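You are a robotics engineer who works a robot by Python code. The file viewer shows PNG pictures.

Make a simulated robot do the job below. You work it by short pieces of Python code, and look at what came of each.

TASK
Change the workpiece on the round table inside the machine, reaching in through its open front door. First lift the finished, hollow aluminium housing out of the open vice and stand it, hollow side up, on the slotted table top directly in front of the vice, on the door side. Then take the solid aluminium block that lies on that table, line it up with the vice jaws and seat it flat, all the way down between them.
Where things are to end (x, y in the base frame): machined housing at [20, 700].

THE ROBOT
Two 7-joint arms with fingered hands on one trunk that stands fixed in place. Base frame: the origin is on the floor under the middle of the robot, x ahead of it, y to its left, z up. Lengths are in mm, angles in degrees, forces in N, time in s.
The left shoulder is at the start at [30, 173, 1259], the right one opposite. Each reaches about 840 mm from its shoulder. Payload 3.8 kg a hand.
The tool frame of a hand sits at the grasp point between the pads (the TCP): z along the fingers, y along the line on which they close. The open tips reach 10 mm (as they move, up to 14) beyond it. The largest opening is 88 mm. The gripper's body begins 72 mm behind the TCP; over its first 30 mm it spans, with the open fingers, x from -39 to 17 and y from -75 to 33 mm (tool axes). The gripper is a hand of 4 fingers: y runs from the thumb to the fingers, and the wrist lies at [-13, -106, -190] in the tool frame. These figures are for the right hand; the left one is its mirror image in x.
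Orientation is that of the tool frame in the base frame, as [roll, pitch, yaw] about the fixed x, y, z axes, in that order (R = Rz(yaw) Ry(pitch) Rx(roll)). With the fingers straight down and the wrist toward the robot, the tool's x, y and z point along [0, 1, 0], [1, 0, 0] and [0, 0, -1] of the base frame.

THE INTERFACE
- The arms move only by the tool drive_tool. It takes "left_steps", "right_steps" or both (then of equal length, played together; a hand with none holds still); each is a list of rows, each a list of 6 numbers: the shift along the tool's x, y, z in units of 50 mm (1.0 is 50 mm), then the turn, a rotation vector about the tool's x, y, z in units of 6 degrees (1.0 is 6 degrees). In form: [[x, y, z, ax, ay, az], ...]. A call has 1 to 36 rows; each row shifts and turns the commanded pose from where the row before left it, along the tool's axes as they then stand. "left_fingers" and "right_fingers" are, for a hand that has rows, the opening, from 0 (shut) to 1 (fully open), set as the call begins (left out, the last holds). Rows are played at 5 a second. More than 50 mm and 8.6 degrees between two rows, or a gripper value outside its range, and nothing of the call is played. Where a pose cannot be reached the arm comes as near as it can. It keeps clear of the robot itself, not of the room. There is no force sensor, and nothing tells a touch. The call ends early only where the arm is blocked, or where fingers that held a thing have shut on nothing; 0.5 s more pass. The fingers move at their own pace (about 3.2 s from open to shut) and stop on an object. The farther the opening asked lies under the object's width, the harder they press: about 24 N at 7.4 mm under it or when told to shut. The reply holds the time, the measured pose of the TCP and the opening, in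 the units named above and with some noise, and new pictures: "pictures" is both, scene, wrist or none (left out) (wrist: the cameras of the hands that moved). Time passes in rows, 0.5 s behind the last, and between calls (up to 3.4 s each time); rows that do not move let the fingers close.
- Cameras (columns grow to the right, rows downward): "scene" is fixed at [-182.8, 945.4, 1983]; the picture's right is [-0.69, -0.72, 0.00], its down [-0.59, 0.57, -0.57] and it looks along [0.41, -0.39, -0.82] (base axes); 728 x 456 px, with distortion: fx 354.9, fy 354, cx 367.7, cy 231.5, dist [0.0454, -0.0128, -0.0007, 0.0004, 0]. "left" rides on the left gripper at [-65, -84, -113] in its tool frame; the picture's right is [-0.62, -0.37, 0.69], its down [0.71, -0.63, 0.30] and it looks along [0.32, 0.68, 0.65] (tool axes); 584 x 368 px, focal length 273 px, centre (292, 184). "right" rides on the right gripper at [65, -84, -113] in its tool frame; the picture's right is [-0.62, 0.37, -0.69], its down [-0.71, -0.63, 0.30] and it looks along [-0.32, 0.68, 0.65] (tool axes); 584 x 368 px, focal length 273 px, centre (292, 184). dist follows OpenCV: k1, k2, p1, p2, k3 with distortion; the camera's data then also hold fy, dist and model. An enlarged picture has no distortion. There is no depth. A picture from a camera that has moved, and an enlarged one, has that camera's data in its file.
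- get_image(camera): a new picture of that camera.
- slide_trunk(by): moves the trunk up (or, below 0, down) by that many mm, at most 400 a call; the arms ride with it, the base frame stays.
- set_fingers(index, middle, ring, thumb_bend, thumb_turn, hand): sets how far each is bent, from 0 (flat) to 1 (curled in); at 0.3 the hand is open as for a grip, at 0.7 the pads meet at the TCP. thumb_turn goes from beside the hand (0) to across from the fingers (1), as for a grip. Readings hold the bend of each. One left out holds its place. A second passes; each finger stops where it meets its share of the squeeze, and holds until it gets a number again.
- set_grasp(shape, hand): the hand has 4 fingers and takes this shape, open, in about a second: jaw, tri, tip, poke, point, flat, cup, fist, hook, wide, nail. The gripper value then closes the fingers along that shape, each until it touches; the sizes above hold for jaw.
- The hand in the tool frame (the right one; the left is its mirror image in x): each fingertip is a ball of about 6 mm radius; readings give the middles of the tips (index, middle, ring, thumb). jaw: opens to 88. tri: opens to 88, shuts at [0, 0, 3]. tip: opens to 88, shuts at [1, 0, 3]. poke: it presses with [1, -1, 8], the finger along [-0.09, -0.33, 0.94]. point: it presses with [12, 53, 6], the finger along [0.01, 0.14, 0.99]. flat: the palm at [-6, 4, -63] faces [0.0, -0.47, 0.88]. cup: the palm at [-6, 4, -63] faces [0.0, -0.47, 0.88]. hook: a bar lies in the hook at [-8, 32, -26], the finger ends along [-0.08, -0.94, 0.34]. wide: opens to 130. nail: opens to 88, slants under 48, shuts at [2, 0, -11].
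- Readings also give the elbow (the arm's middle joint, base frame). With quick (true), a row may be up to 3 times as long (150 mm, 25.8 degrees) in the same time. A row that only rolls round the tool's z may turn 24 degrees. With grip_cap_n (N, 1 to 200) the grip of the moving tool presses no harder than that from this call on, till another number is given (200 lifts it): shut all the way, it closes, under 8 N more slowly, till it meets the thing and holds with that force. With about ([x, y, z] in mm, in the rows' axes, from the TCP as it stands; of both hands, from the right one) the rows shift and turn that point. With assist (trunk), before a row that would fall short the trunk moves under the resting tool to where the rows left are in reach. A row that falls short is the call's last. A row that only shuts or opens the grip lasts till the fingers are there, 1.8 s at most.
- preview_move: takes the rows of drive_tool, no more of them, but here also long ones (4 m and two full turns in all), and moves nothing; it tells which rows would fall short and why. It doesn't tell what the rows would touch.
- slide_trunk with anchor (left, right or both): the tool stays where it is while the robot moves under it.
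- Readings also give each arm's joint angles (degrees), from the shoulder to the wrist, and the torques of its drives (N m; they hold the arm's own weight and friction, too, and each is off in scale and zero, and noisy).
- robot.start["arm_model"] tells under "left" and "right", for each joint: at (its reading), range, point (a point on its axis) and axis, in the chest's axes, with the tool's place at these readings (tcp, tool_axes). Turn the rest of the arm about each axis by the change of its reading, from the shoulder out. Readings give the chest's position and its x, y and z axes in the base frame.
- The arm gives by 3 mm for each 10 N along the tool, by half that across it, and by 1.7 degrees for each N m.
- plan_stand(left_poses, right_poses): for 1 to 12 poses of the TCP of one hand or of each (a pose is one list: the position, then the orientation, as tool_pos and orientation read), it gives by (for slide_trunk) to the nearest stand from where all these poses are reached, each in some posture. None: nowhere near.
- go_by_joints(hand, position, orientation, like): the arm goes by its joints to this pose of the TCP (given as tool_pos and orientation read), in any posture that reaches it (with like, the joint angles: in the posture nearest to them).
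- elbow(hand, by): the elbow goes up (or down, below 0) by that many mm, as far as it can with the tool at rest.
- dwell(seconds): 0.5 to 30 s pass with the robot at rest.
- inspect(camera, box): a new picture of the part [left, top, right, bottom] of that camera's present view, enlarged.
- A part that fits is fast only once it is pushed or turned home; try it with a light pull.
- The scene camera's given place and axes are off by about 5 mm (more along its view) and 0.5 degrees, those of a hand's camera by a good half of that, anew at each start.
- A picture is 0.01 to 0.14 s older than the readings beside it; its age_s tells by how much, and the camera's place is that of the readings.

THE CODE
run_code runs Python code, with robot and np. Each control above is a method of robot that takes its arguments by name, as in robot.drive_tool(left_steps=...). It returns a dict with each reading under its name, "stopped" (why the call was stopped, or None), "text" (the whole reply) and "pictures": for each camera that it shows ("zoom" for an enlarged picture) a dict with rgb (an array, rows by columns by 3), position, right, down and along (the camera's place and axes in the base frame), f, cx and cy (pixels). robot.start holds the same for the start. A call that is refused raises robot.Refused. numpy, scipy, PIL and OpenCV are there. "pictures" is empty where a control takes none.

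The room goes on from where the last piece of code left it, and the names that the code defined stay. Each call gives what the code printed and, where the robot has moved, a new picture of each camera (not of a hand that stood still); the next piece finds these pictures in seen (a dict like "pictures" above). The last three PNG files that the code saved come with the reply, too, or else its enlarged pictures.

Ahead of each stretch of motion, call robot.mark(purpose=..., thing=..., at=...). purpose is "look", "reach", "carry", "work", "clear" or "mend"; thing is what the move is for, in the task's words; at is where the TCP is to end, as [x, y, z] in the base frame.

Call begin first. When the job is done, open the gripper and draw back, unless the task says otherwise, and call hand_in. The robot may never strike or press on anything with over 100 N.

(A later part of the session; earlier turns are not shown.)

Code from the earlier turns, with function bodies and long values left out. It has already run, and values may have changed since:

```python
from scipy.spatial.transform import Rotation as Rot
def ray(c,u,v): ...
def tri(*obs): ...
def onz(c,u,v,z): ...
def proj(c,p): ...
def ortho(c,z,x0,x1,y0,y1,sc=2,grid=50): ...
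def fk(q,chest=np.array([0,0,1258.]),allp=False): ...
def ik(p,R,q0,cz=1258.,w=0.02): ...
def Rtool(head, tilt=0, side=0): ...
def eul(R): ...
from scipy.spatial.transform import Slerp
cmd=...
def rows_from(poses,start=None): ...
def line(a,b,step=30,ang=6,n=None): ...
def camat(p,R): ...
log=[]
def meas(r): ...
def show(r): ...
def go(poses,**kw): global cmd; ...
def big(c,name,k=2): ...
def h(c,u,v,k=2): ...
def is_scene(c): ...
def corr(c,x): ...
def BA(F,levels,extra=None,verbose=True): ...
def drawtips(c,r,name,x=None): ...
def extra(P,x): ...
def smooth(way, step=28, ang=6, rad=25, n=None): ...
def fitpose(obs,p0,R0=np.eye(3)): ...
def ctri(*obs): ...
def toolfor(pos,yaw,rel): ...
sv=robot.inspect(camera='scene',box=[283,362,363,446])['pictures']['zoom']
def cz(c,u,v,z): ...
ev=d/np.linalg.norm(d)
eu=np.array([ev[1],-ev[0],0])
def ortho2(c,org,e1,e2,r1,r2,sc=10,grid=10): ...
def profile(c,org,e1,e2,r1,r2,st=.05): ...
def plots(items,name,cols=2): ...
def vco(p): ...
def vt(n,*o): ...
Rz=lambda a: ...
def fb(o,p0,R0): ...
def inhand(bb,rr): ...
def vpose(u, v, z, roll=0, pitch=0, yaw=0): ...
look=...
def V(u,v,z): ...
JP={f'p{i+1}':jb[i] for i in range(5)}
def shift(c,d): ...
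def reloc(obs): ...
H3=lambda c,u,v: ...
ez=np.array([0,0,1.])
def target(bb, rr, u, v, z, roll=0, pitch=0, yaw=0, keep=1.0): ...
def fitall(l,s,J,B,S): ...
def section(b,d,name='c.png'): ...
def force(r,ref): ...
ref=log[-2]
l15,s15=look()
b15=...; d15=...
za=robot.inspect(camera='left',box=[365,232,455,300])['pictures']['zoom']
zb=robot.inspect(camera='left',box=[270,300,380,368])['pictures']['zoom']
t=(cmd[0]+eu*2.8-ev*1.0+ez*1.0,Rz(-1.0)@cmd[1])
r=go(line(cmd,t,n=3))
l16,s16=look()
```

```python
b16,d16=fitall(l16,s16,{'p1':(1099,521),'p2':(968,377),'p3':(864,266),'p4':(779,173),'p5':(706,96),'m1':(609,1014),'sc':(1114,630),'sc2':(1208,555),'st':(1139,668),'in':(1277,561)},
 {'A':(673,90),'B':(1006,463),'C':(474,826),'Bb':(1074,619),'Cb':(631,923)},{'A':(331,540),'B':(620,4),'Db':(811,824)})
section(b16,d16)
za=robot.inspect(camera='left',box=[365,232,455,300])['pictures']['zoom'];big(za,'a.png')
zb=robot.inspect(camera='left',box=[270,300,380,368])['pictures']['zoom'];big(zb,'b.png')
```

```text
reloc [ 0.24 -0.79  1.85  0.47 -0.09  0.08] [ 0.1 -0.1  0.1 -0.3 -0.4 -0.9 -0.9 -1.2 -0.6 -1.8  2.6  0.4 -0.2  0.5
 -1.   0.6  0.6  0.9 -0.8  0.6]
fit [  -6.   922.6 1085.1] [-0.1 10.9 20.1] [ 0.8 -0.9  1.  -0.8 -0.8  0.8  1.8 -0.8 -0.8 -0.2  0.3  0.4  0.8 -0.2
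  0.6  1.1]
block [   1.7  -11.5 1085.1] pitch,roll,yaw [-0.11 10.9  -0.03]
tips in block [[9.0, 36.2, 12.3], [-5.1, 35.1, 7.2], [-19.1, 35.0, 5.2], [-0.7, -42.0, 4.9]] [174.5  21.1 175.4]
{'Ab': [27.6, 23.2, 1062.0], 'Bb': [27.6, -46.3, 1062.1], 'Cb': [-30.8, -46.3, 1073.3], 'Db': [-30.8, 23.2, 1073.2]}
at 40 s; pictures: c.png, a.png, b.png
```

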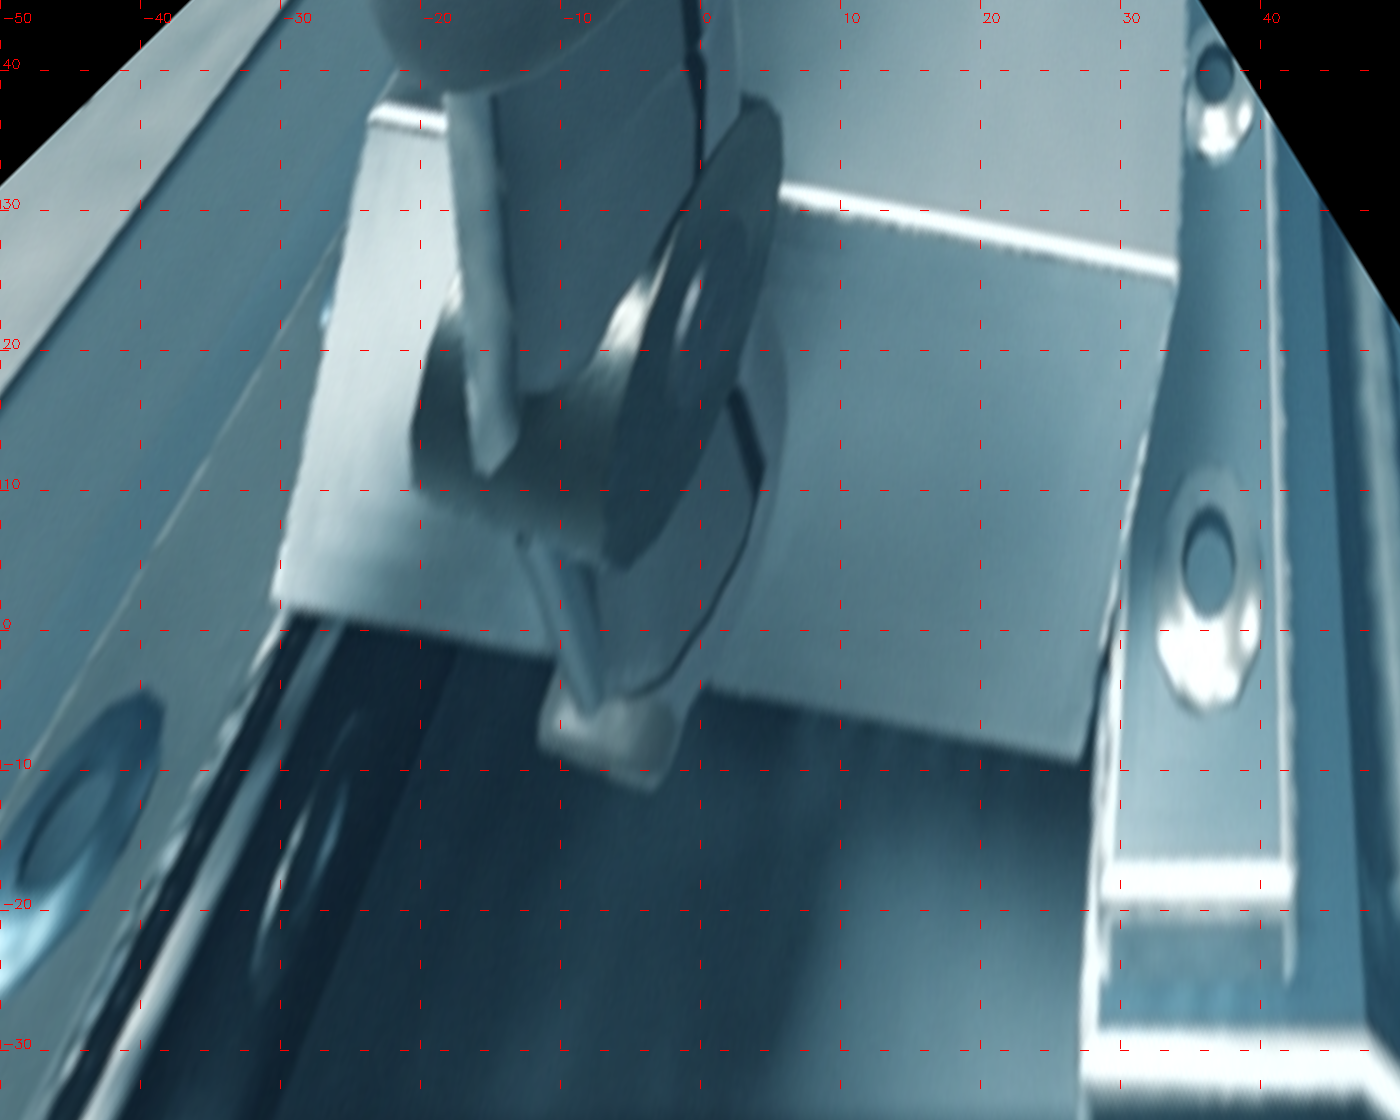

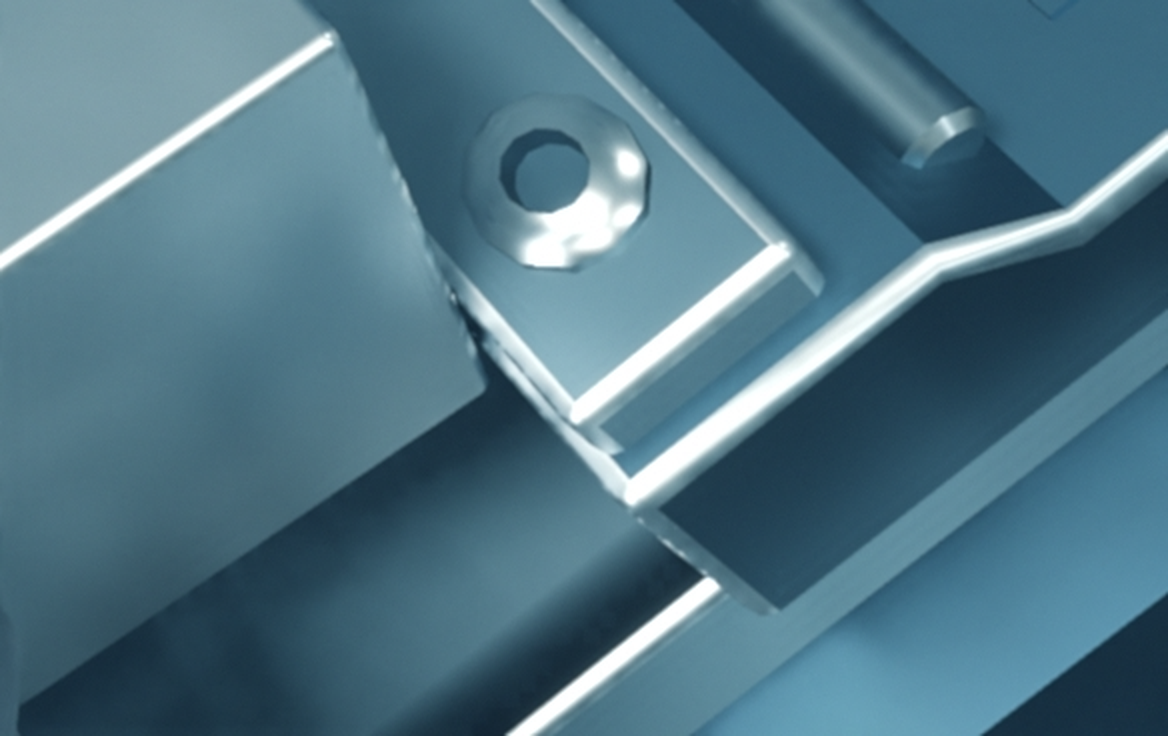

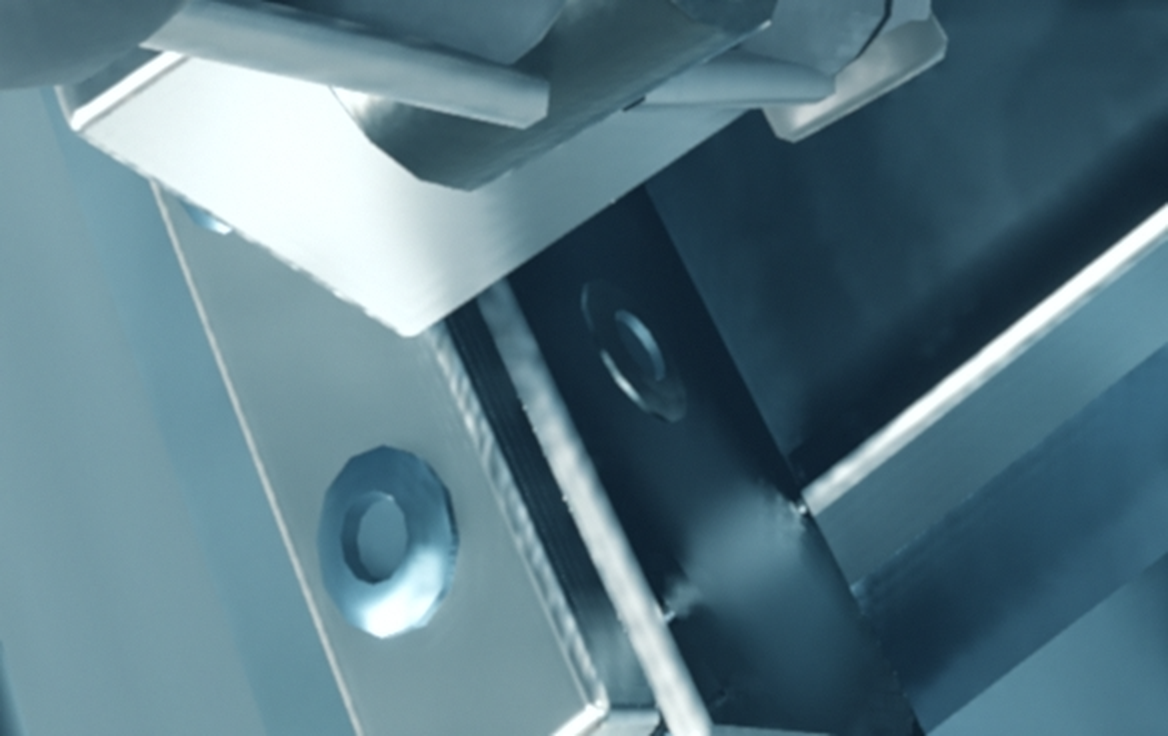

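```python
def about(pose,pt,axis,deg):
    Rr=Rot.from_rotvec(axis*np.radians(deg)).as_matrix();return pt+Rr@(pose[0]-pt),Rr@pose[1]
piv=V(-30,-12,1073.3)
for dv in (0,-2,-4,-6):
  for ang in (-7,-11):
    t=about(cmd,piv,ev,ang);t=(t[0]+eu*.9+ev*dv-ez*1.5,t[1])
    print(dv,ang,t[0].round(1),eul(t[1]).round(1),robot.preview_move(left_steps=rows_from(line(cmd,t,n=5)))['text'].split('\n')[0][:200])
```

```text
0 -7 [-8.0000e-01  9.2070e+02  1.0994e+03] [ 175.1   17.3 -164.6] every row is in reach
0 -11 [  -2.7  920.  1101.7] [ 174.8   21.3 -164.7] every row is in reach
-2 -7 [-2.0000e-01  9.1880e+02  1.0994e+03] [ 175.1   17.3 -164.6] every row is in reach
-2 -11 [  -2.   918.2 1101.7] [ 174.8   21.3 -164.7] every row is in reach
-4 -7 [5.0000e-01 9.1700e+02 1.0994e+03] [ 175.1   17.3 -164.6] every row is in reach
-4 -11 [  -1.4  916.3 1101.7] [ 174.8   21.3 -164.7] every row is in reach
-6 -7 [   1.2  915.1 1099.4] [ 175.1   17.3 -164.6] every row is in reach
-6 -11 [-7.0000e-01  9.1440e+02  1.1017e+03] [ 174.8   21.3 -164.7] every row is in reach
at 40 s; pictures: scene
```

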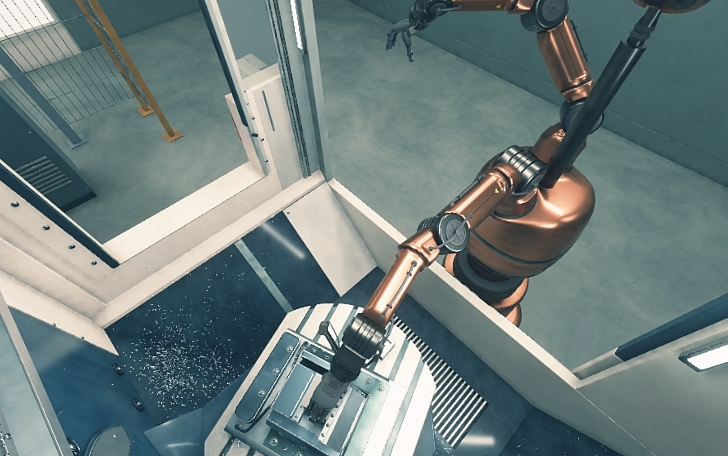

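```python
t=about(cmd,piv,ev,-7.5);t=(t[0]+eu*.6-ez*.7,t[1])
r=go(line(cmd,t,n=5));force(r,ref)
l17,s17=look()
```

```text
cmd [  -1.4  920.5 1100.5] [ 175.1   17.8 -164.6]
stopped None
clock 41.0
left_tool_pos [-1.7, 920.5, 1099.1]
left_orientation [175.2, 17.5, -164.2]
left_opening 69.7
left_bend [0.38, 0.41, 0.41, 0.42, 0.99]
left_fingertips [[-4.3, 39.9, 5.1], [10.3, 37.7, 4.2], [23.5, 38.3, 1.3], [1.0, -38.1, 3.0]]
left_joint angles [83.6, 57.8, -47.9, 33.4, 69.5, 38.3, -9.2]
left_joint torques [-1.61, -20.56, -1.69, -6.3, 1.04, -0.59, 0.26]
left_elbow [36.8, 495.2, 1303.6]
chest position [0.3, 0.1, 1258.4]
tips base [[-8.2, 960.4, 1098.7], [-21.2, 954.4, 1095.0], [-34.2, 951.1, 1093.9], [9.4, 884.5, 1092.9]]
ext force u,v,z [-3.7  1.2 -0.9]
at 41 s; pictures: scene, left, a.png, b.png
```

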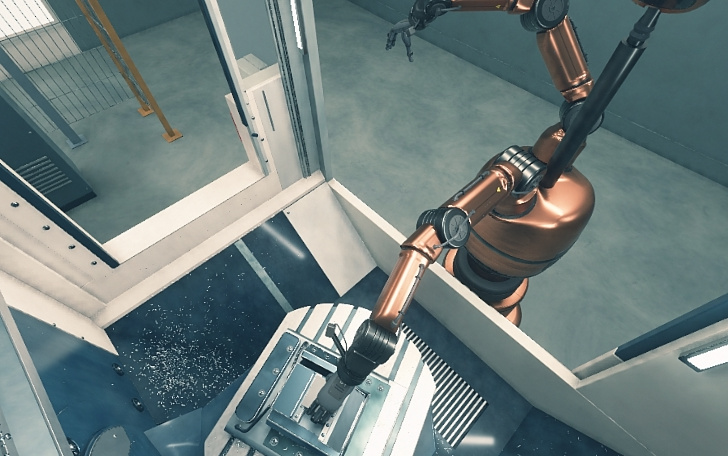

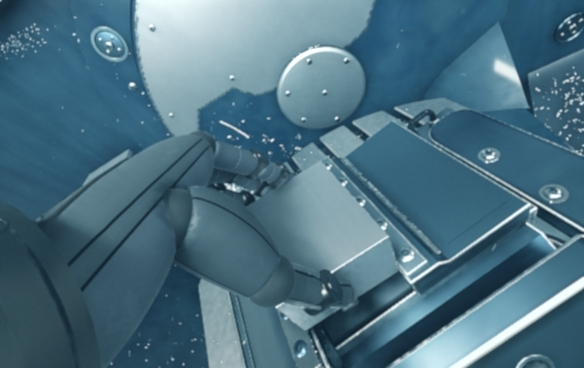

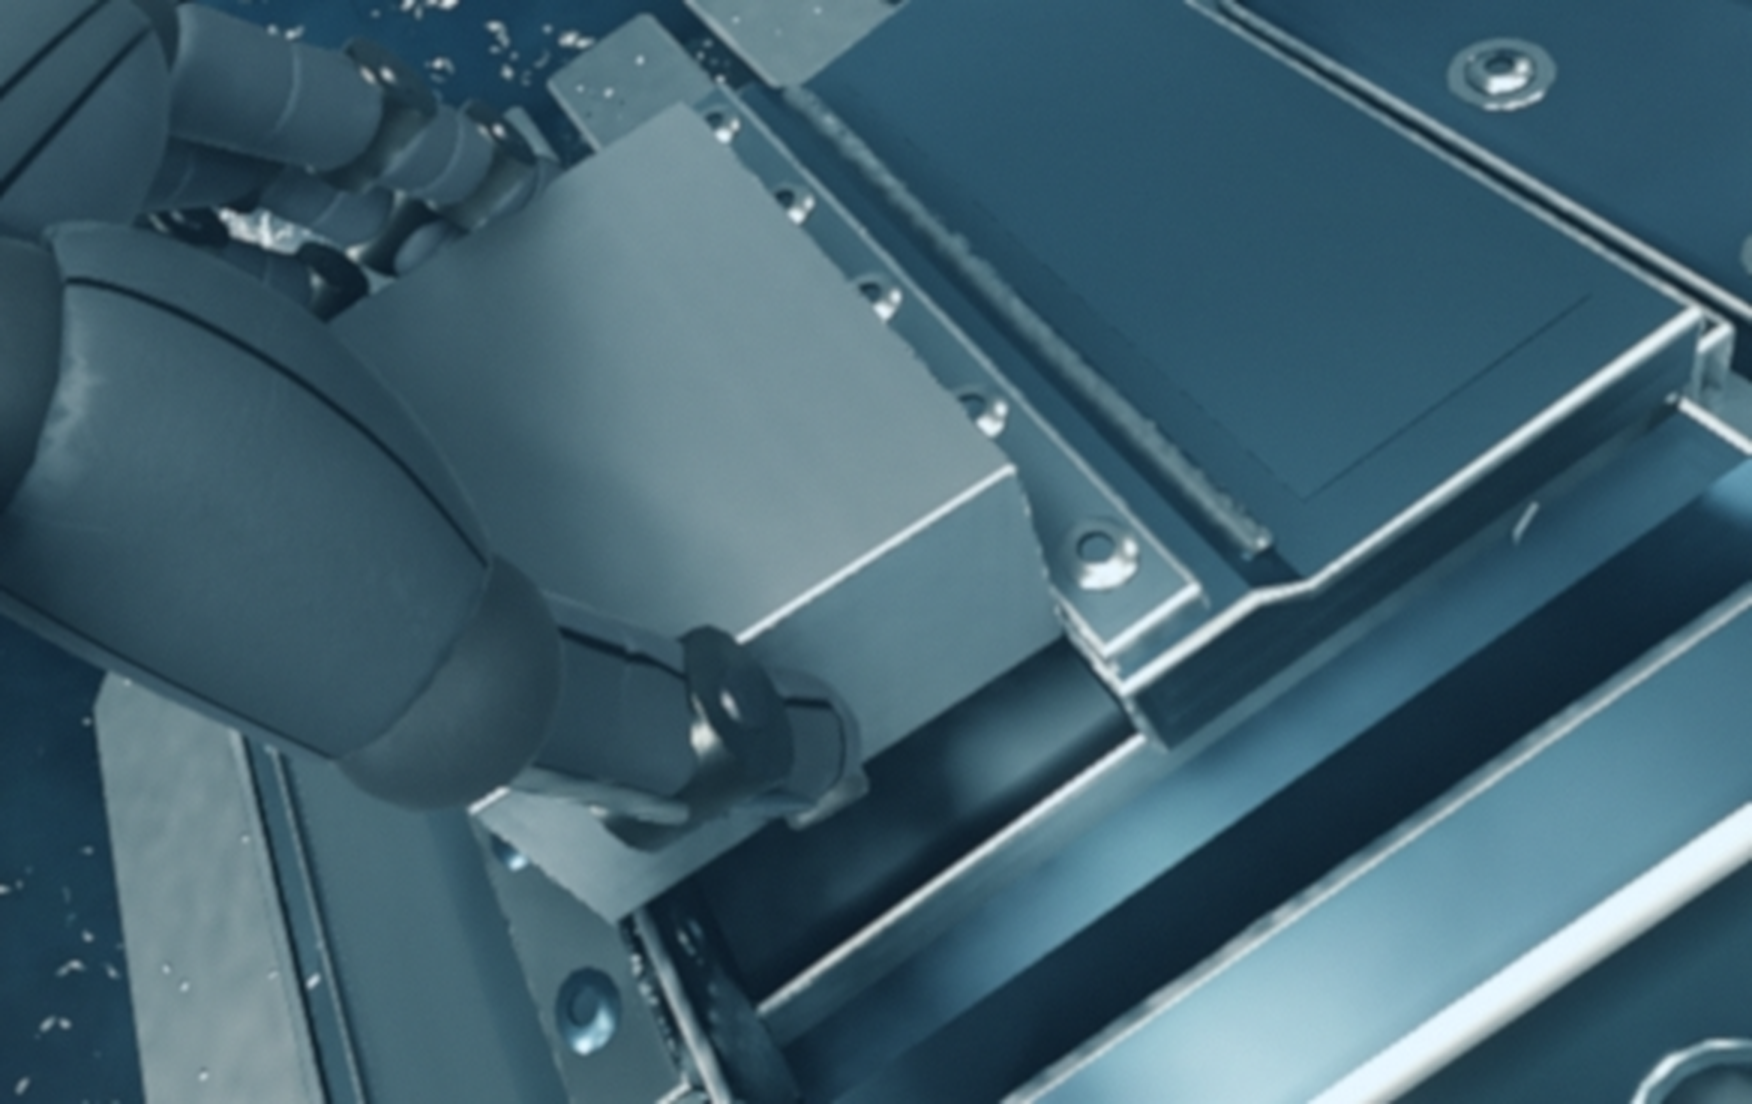

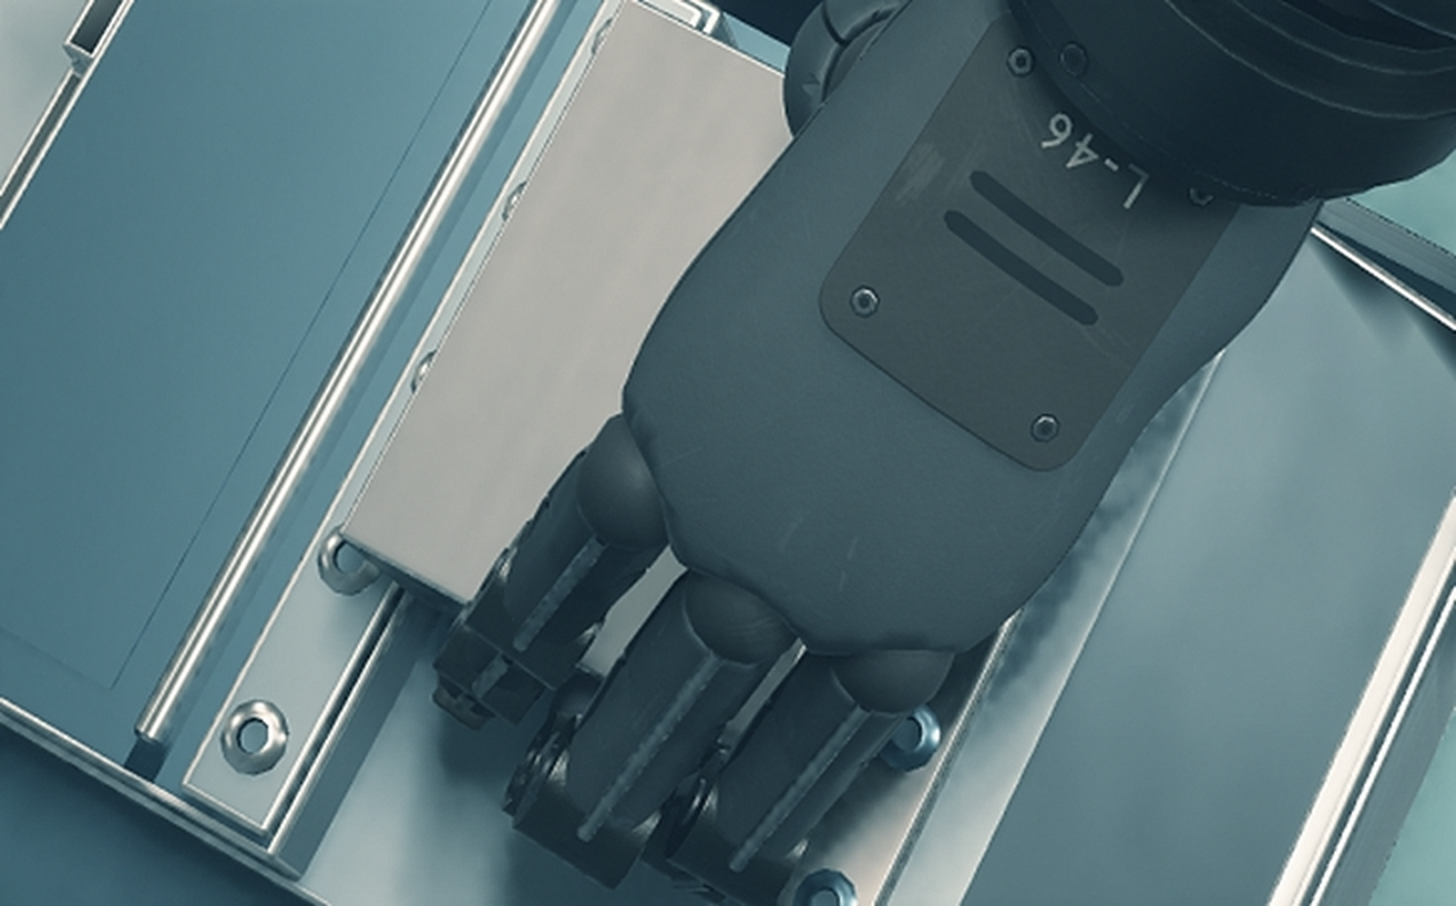

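```python
for i,uv in enumerate([(971,289),(926,383),(879,480),(830,579),(780,680),(729,786)]): JP[f'm{i+1}']=cz(*h(sv,*uv),1074.6)
b17,d17=fitall(l17,s17,{'p1':(1094,545),'m1':(577,1006),'sc':(1104,654),'sc2':(1196,586),'st':(1123,694),'in':(1257,594),'cv3':(1499,67),'p3':(872,293),'p4':(788,198)},
 {'A':(680,100),'B':(1013,467),'C':(471,812),'Bb':(1064,636),'Cb':(615,923)},{'A':(341,531)})
section(b17,d17)
za=robot.inspect(camera='left',box=[365,232,455,300])['pictures']['zoom'];big(za,'a.png')
zb=robot.inspect(camera='left',box=[270,300,380,368])['pictures']['zoom'];big(zb,'b.png')
```

```text
reloc [ 0.9   1.26  0.33  0.15 -0.05  0.21] [ 0.3  0.4  1.6  0.   0.1 -0.6 -0.2 -0.1  0.6 -0.4 -0.   1.1  0.3  0.7
 -1.6 -0.8 -1.6 -0.6]
fit [  -6.1  921.5 1086.9] [-0.6  7.  20. ] [ 1.7 -1.2  0.8  0.5 -0.9  1.7  1.5 -1.3 -1.5  0.5 -0.4  1.7]
block [   1.2  -12.6 1086.9] pitch,roll,yaw [-0.59  7.04 -0.07]
tips in block [[9.9, 37.1, 13.5], [-3.9, 36.0, 8.1], [-17.0, 37.4, 5.3], [1.2, -40.2, 5.8]] [174.   24.5 175.3]
{'Ab': [28.6, 22.0, 1065.3], 'Bb': [28.6, -47.5, 1066.0], 'Cb': [-30.5, -47.4, 1073.3], 'Db': [-30.5, 22.1, 1072.6]}
at 41 s; pictures: c.png, a.png, b.png
```

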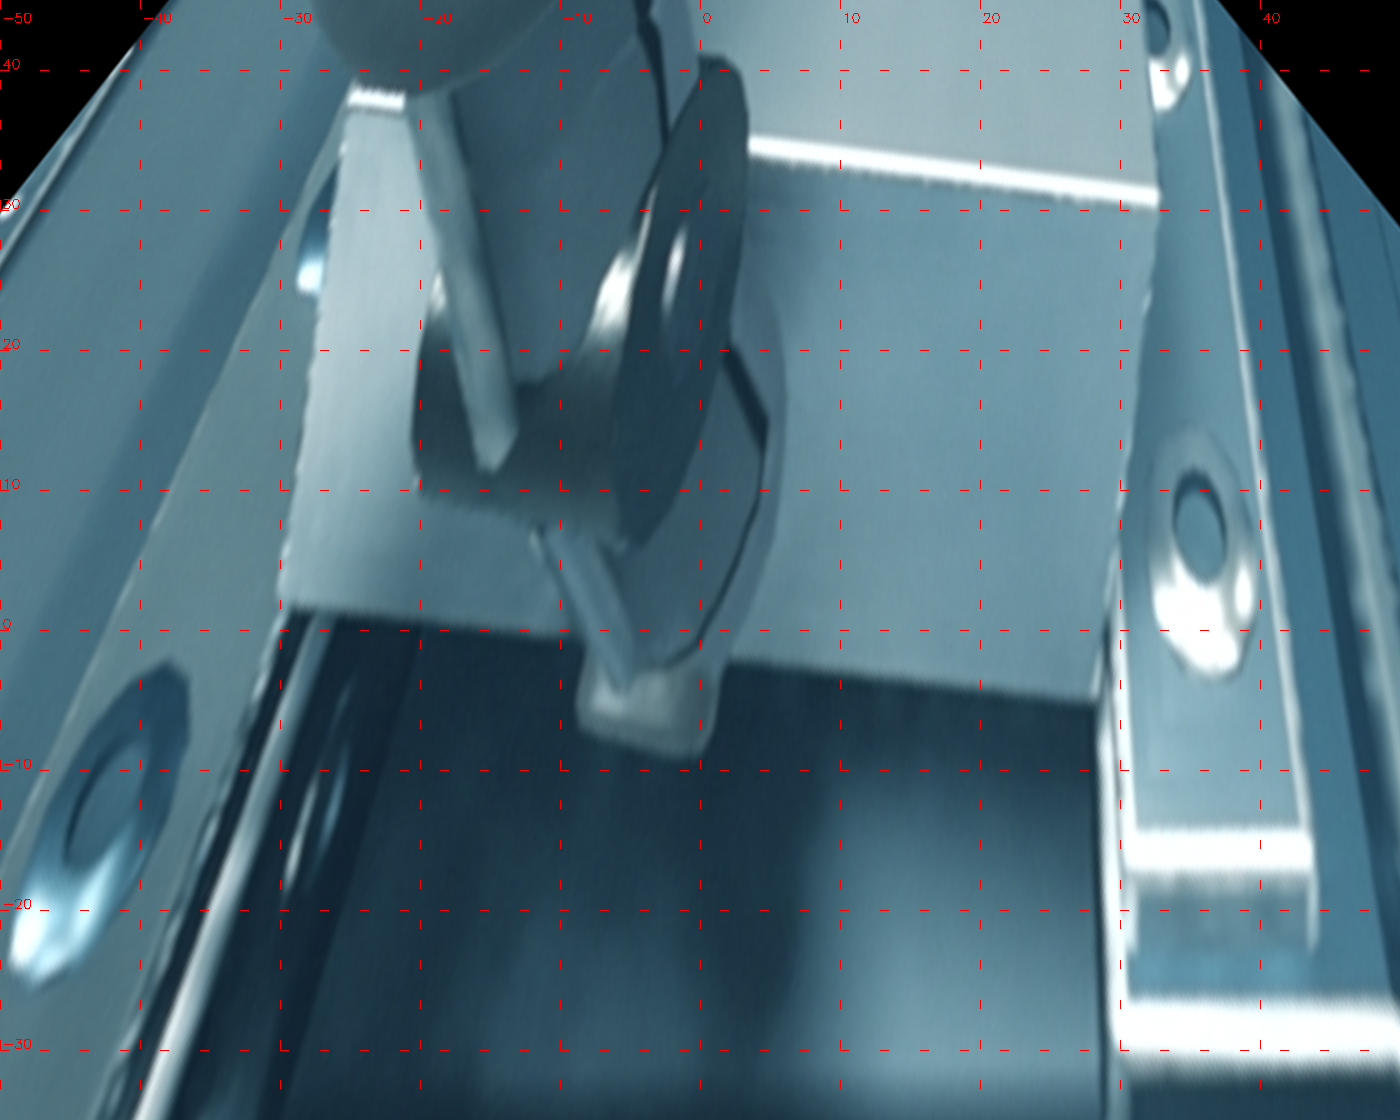

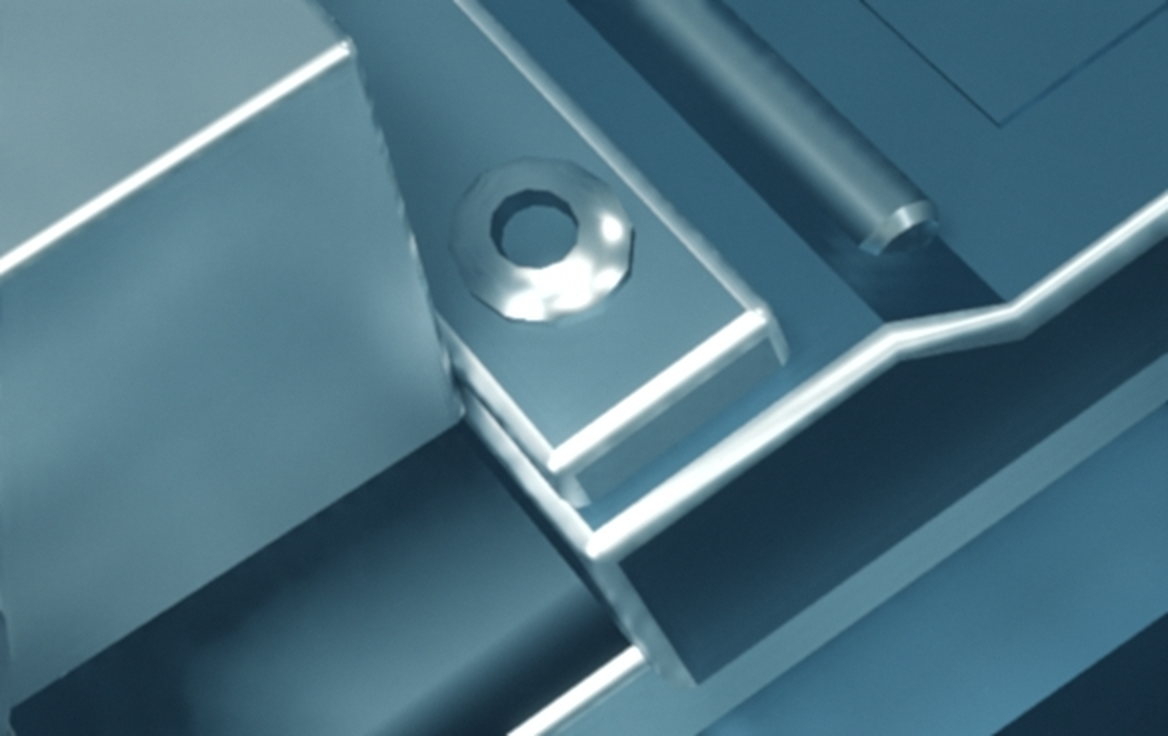

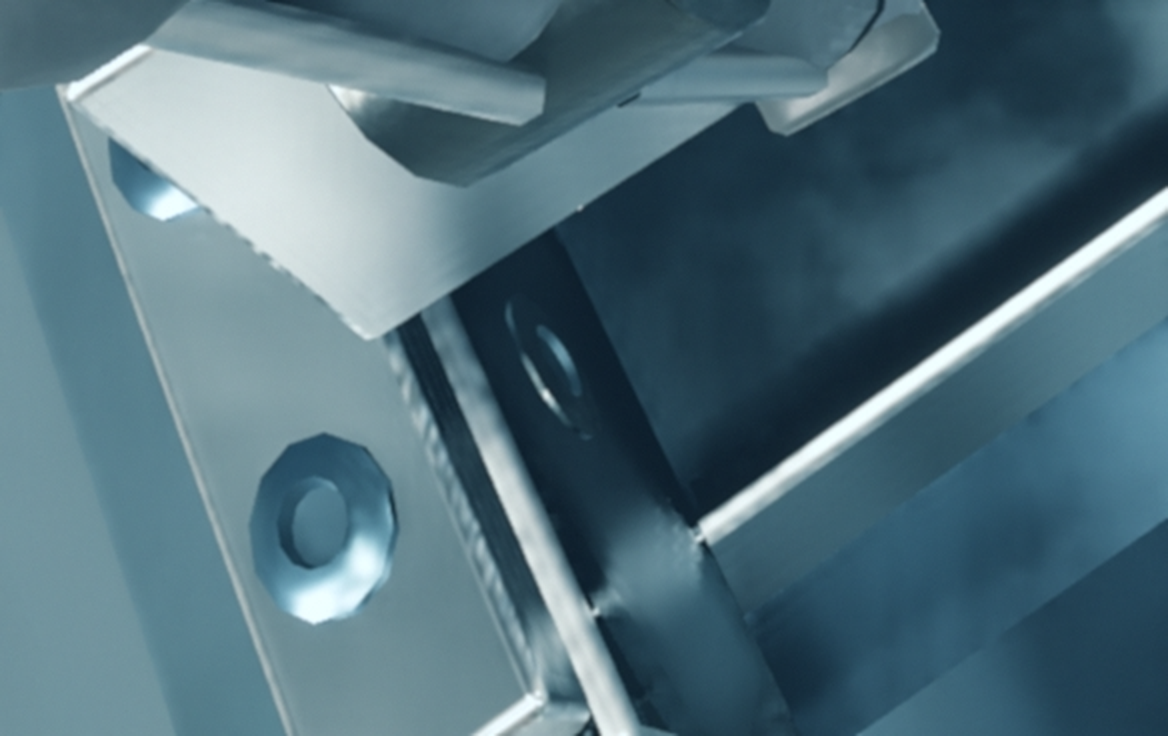

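```python
t=target(b17,log[-1],0.3,-0.5,1103,keep=0)
sl=Slerp([0,1],Rot.from_matrix([cmd[1],t[1]]))
mid=(meas(log[-1])[0]+ez*12-eu*1.0,sl(.5).as_matrix())
path=smooth([cmd,mid,t],n=6,rad=4)
pv=robot.preview_move(left_steps=rows_from(path+[(t[0]-ez*41,t[1])]))['text'];print(pv)
if pv.startswith('every'):
    robot.mark(purpose='mend',thing='solid aluminium block',at=t[0].round().tolist())
    r=go(path);ref=r
    l18,s18=look()
```

```text
every row is in reach
left fingertips at the last pose, as now bent (base frame): [[-15.0, 971.0, 1076.0], [-28.0, 965.0, 1070.0], [-41.0, 961.0, 1067.0], [3.0, 895.0, 1068.0]]
cmd [  -8.1  930.9 1115.5] [ 174.    24.5 -164.6]
stopped None
clock 42.5
left_tool_pos [-9.3, 930.0, 1114.7]
left_orientation [174.0, 24.2, -164.7]
left_opening 69.6
left_bend [0.37, 0.41, 0.41, 0.43, 0.99]
left_fingertips [[-4.3, 39.9, 5.1], [10.3, 37.7, 4.2], [23.5, 38.3, 1.3], [0.1, -38.1, 3.1]]
left_joint angles [89.2, 59.1, -43.4, 27.0, 73.8, 40.1, -9.1]
left_joint torques [0.67, -20.26, -2.1, -5.08, 0.71, -0.9, 0.11]
left_elbow [8.2, 494.4, 1297.5]
chest position [0.2, 0.3, 1258.4]
tips base [[-15.8, 969.9, 1115.6], [-28.3, 964.1, 1110.3], [-41.1, 960.9, 1107.5], [3.3, 894.5, 1108.2]]
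at 42 s; pictures: scene, left, a.png, b.png
```

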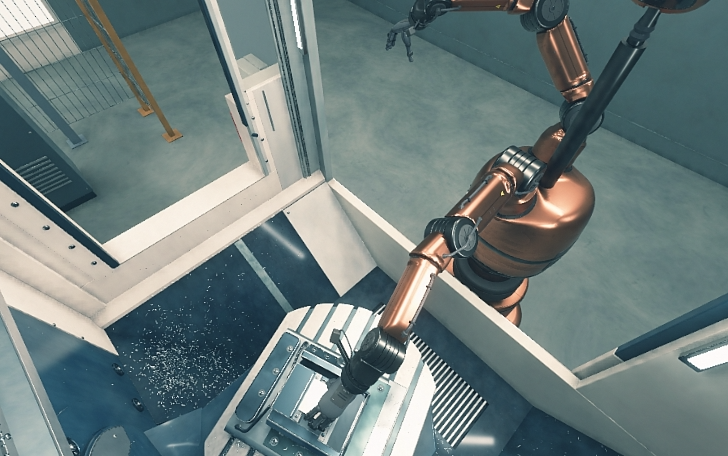

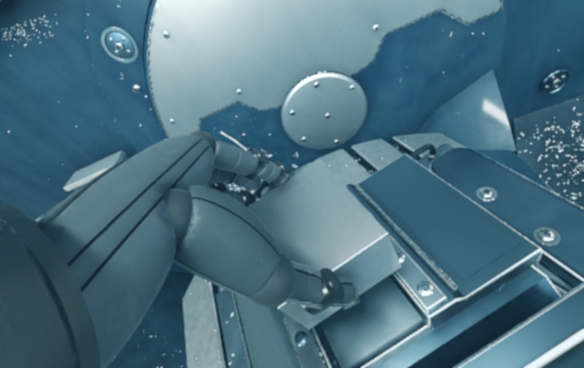

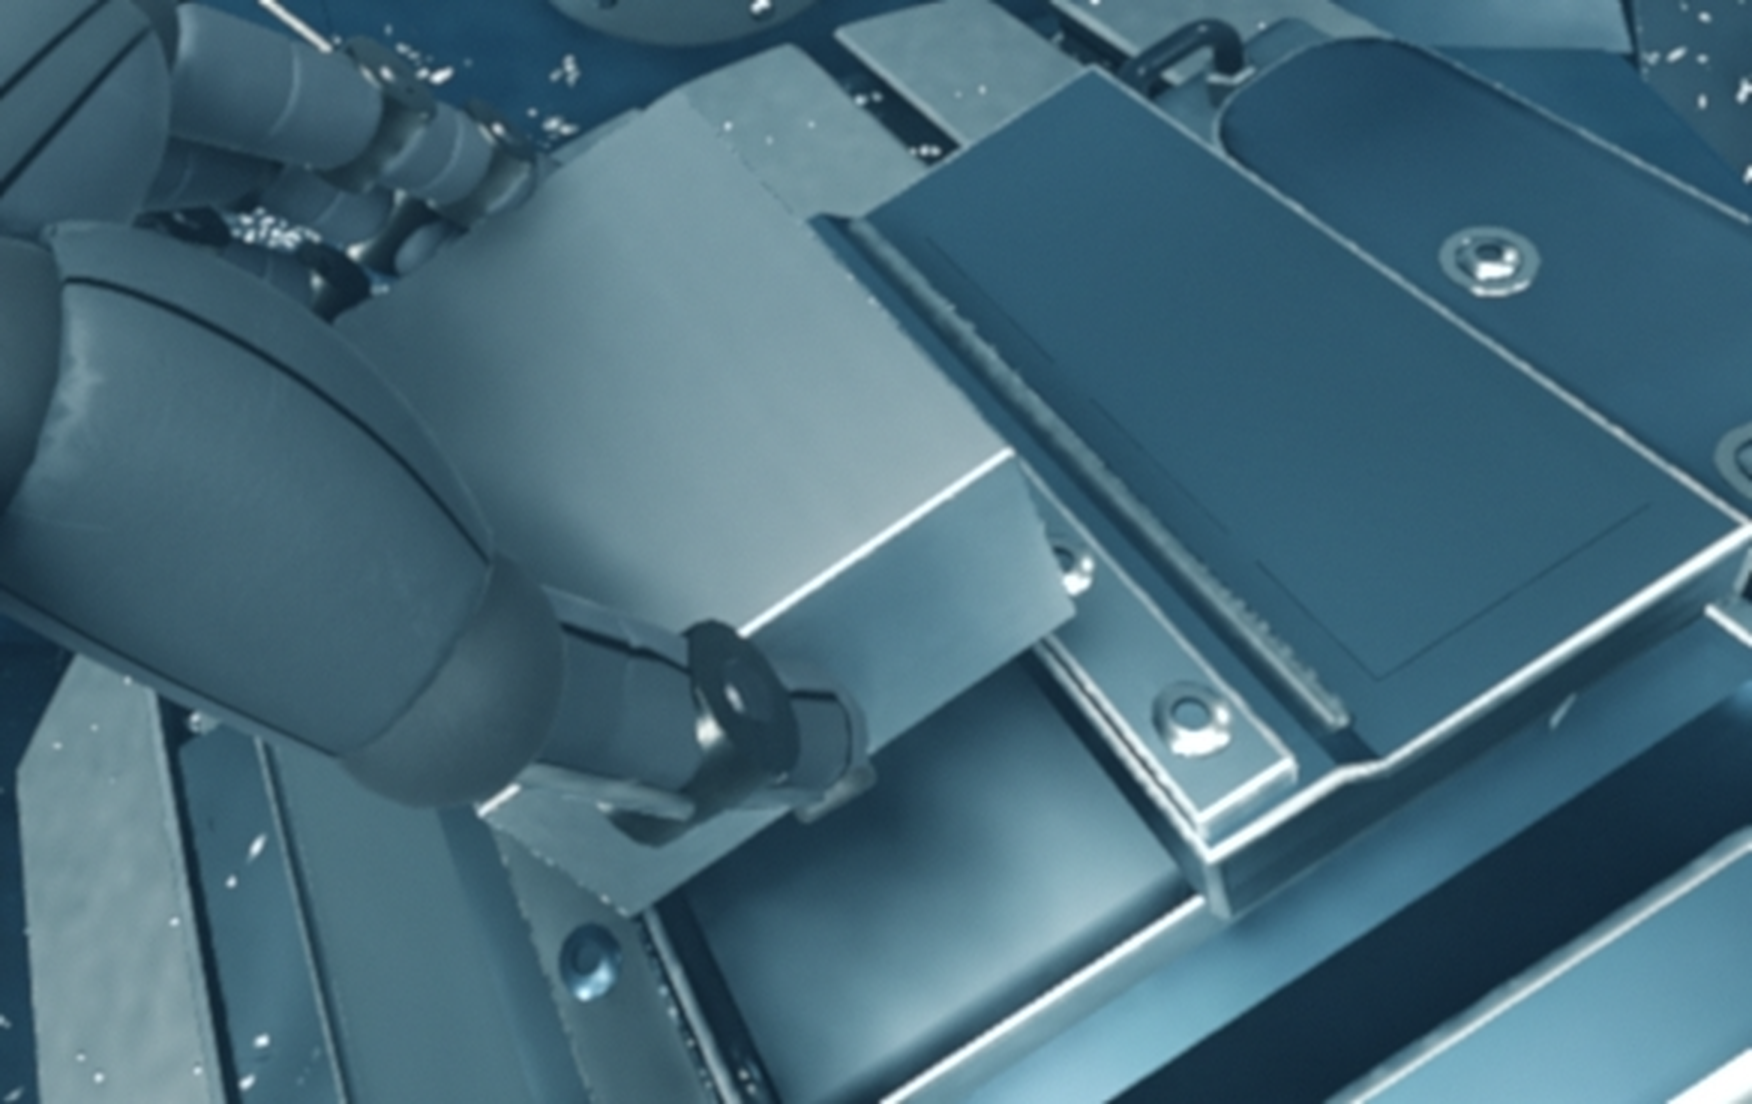

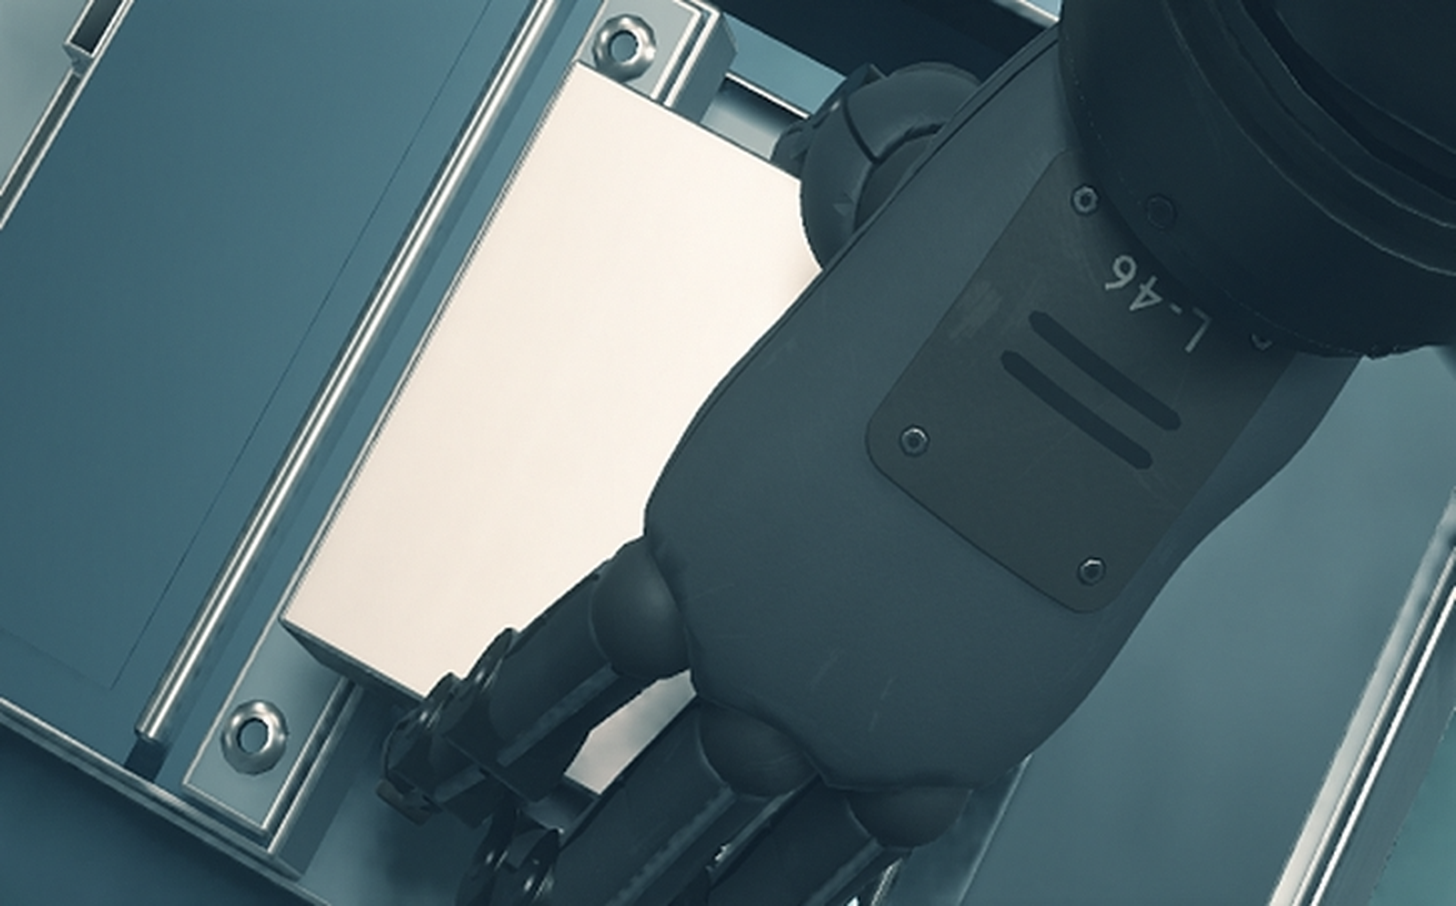

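```python
JP['far']=V(101.3,-54.3,1058.1)
b18,d18=fitall(l18,s18,{'p1':(1190,711),'m2':(583,959),'sc':(1199,820),'sc2':(1290,762),'st':(1209,856),'in':(1341,773),'cv3':(1490,250),'p2':(1066,558)},
 {'A':(683,93),'B':(1011,452),'C':(480,814),'Bb':(1074,616),'Cb':(629,917)},{'A':(281,617),'B':(576,60)})
section(b18,d18)
```

```text
reloc [-0.07  1.42  1.58  0.07  0.08  0.23] [-0.1  0.1  0.4 -0.2  0.2 -0.3 -0.1 -0.9  1.5  1.3  0.7  0.2 -0.4  0.5
 -2.9 -0.8]
fit [ -10.4  932.8 1102.8] [-0.5 -1.7 20.4] [-0.3 -1.6  1.8  0.7 -1.2  0.8  2.   0.1 -0.6  0.8 -1.3  1.9  0.8  0.2]
block [ 1.1000e+00 -5.0000e-01  1.1028e+03] pitch,roll,yaw [-0.48 -1.73  0.29]
tips in block [[8.3, 36.6, 12.9], [-5.6, 35.6, 7.9], [-18.8, 37.1, 5.6], [-0.3, -40.7, 5.1]] [173.7  22.4 174.8]
{'Ab': [31.2, 34.2, 1085.7], 'Bb': [31.5, -35.3, 1086.3], 'Cb': [-27.9, -35.6, 1084.5], 'Db': [-28.3, 33.9, 1083.9]}
at 42 s; pictures: c.png
```

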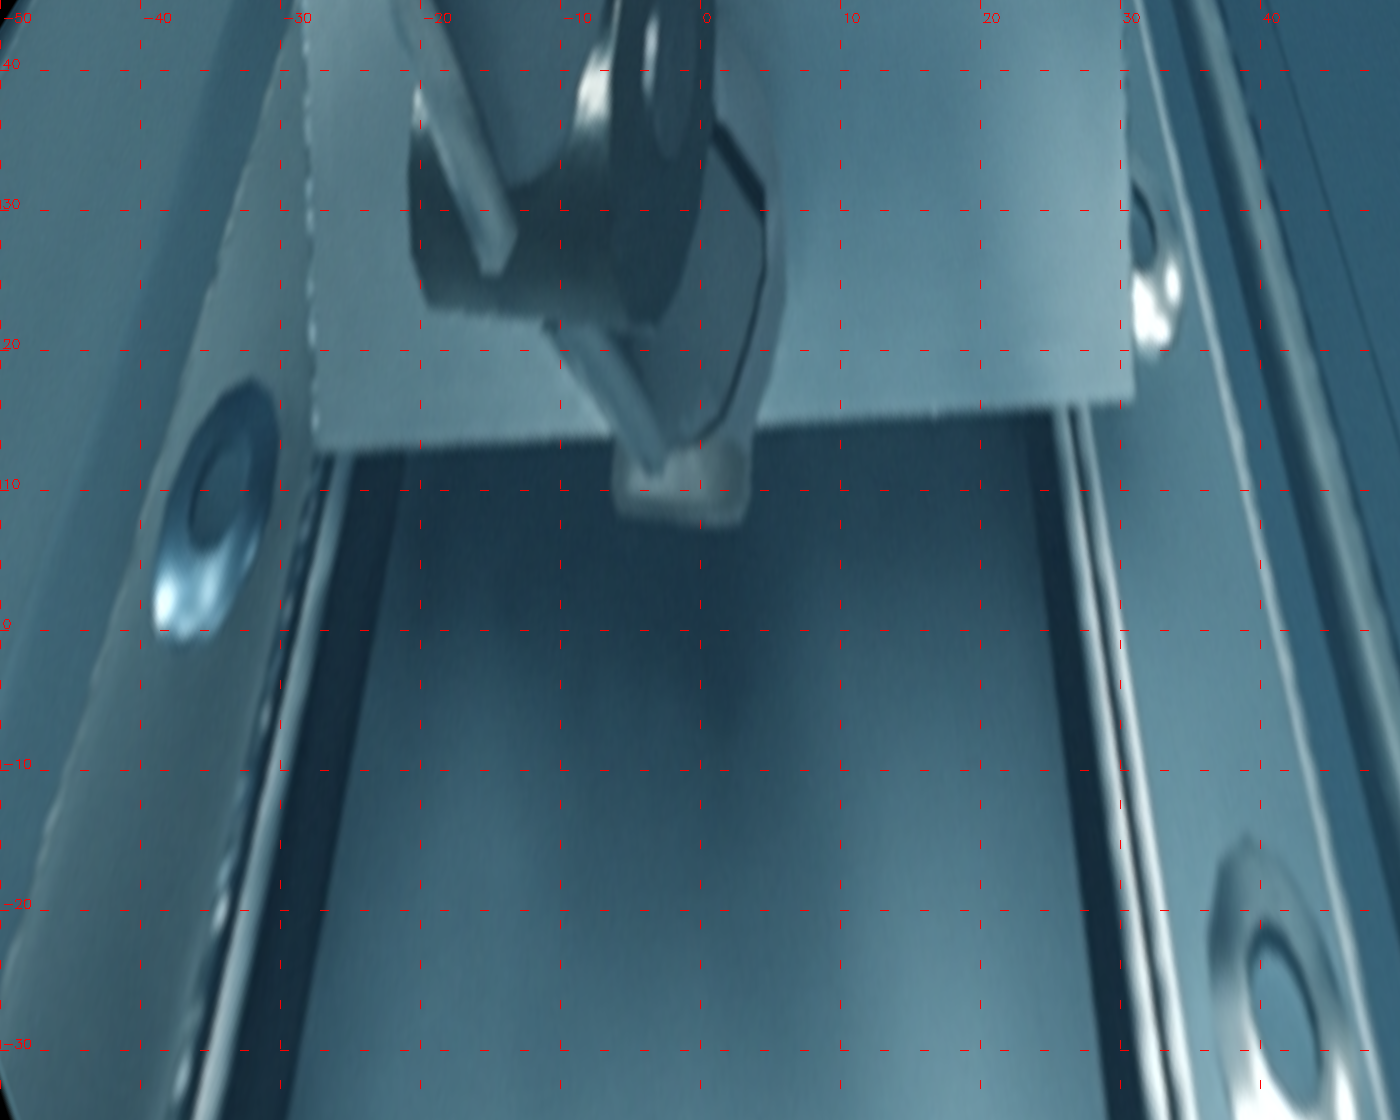

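```python
robot.mark(purpose='work',thing='solid aluminium block',at=(cmd[0]-ez*41).round().tolist())
c0_=cmd[0].copy();Rn=Rz(-.3)@Rot.from_rotvec(eu*np.radians(.3)).as_matrix()@cmd[1]
r=go([(c0_+eu*du-ez*dz,Rn) for du,dz in ((0,4),(-.1,8),(-.3,11),(-.4,13.3),(-1.2,13.9),(-1.9,14.5),(-2.0,16),(-2.0,17.5),(-2.0,19))]);force(r,ref)
l19,s19=look()
```

```text
cmd [ -10.   930.2 1096.5] [ 173.7   24.5 -165. ]
stopped None
clock 44.7
left_tool_pos [-11.7, 929.9, 1097.2]
left_orientation [173.4, 24.7, -165.1]
left_opening 69.1
left_bend [0.37, 0.41, 0.41, 0.43, 0.99]
left_fingertips [[-4.3, 39.9, 5.1], [10.3, 37.7, 4.2], [23.0, 38.4, 1.6], [-1.0, -38.0, 3.1]]
left_joint angles [89.2, 59.8, -41.3, 28.9, 75.3, 37.6, -12.9]
left_joint torques [1.34, -18.8, -2.4, -4.99, 0.37, -0.67, 0.07]
left_elbow [9.3, 495.5, 1289.3]
chest position [0.5, -0.0, 1258.4]
tips base [[-18.1, 969.8, 1098.6], [-30.6, 964.1, 1093.0], [-42.9, 961.3, 1090.2], [1.8, 894.8, 1090.9]]
ext force u,v,z [1.  1.  1.1]
at 45 s; pictures: scene, left, a.png, b.png
```

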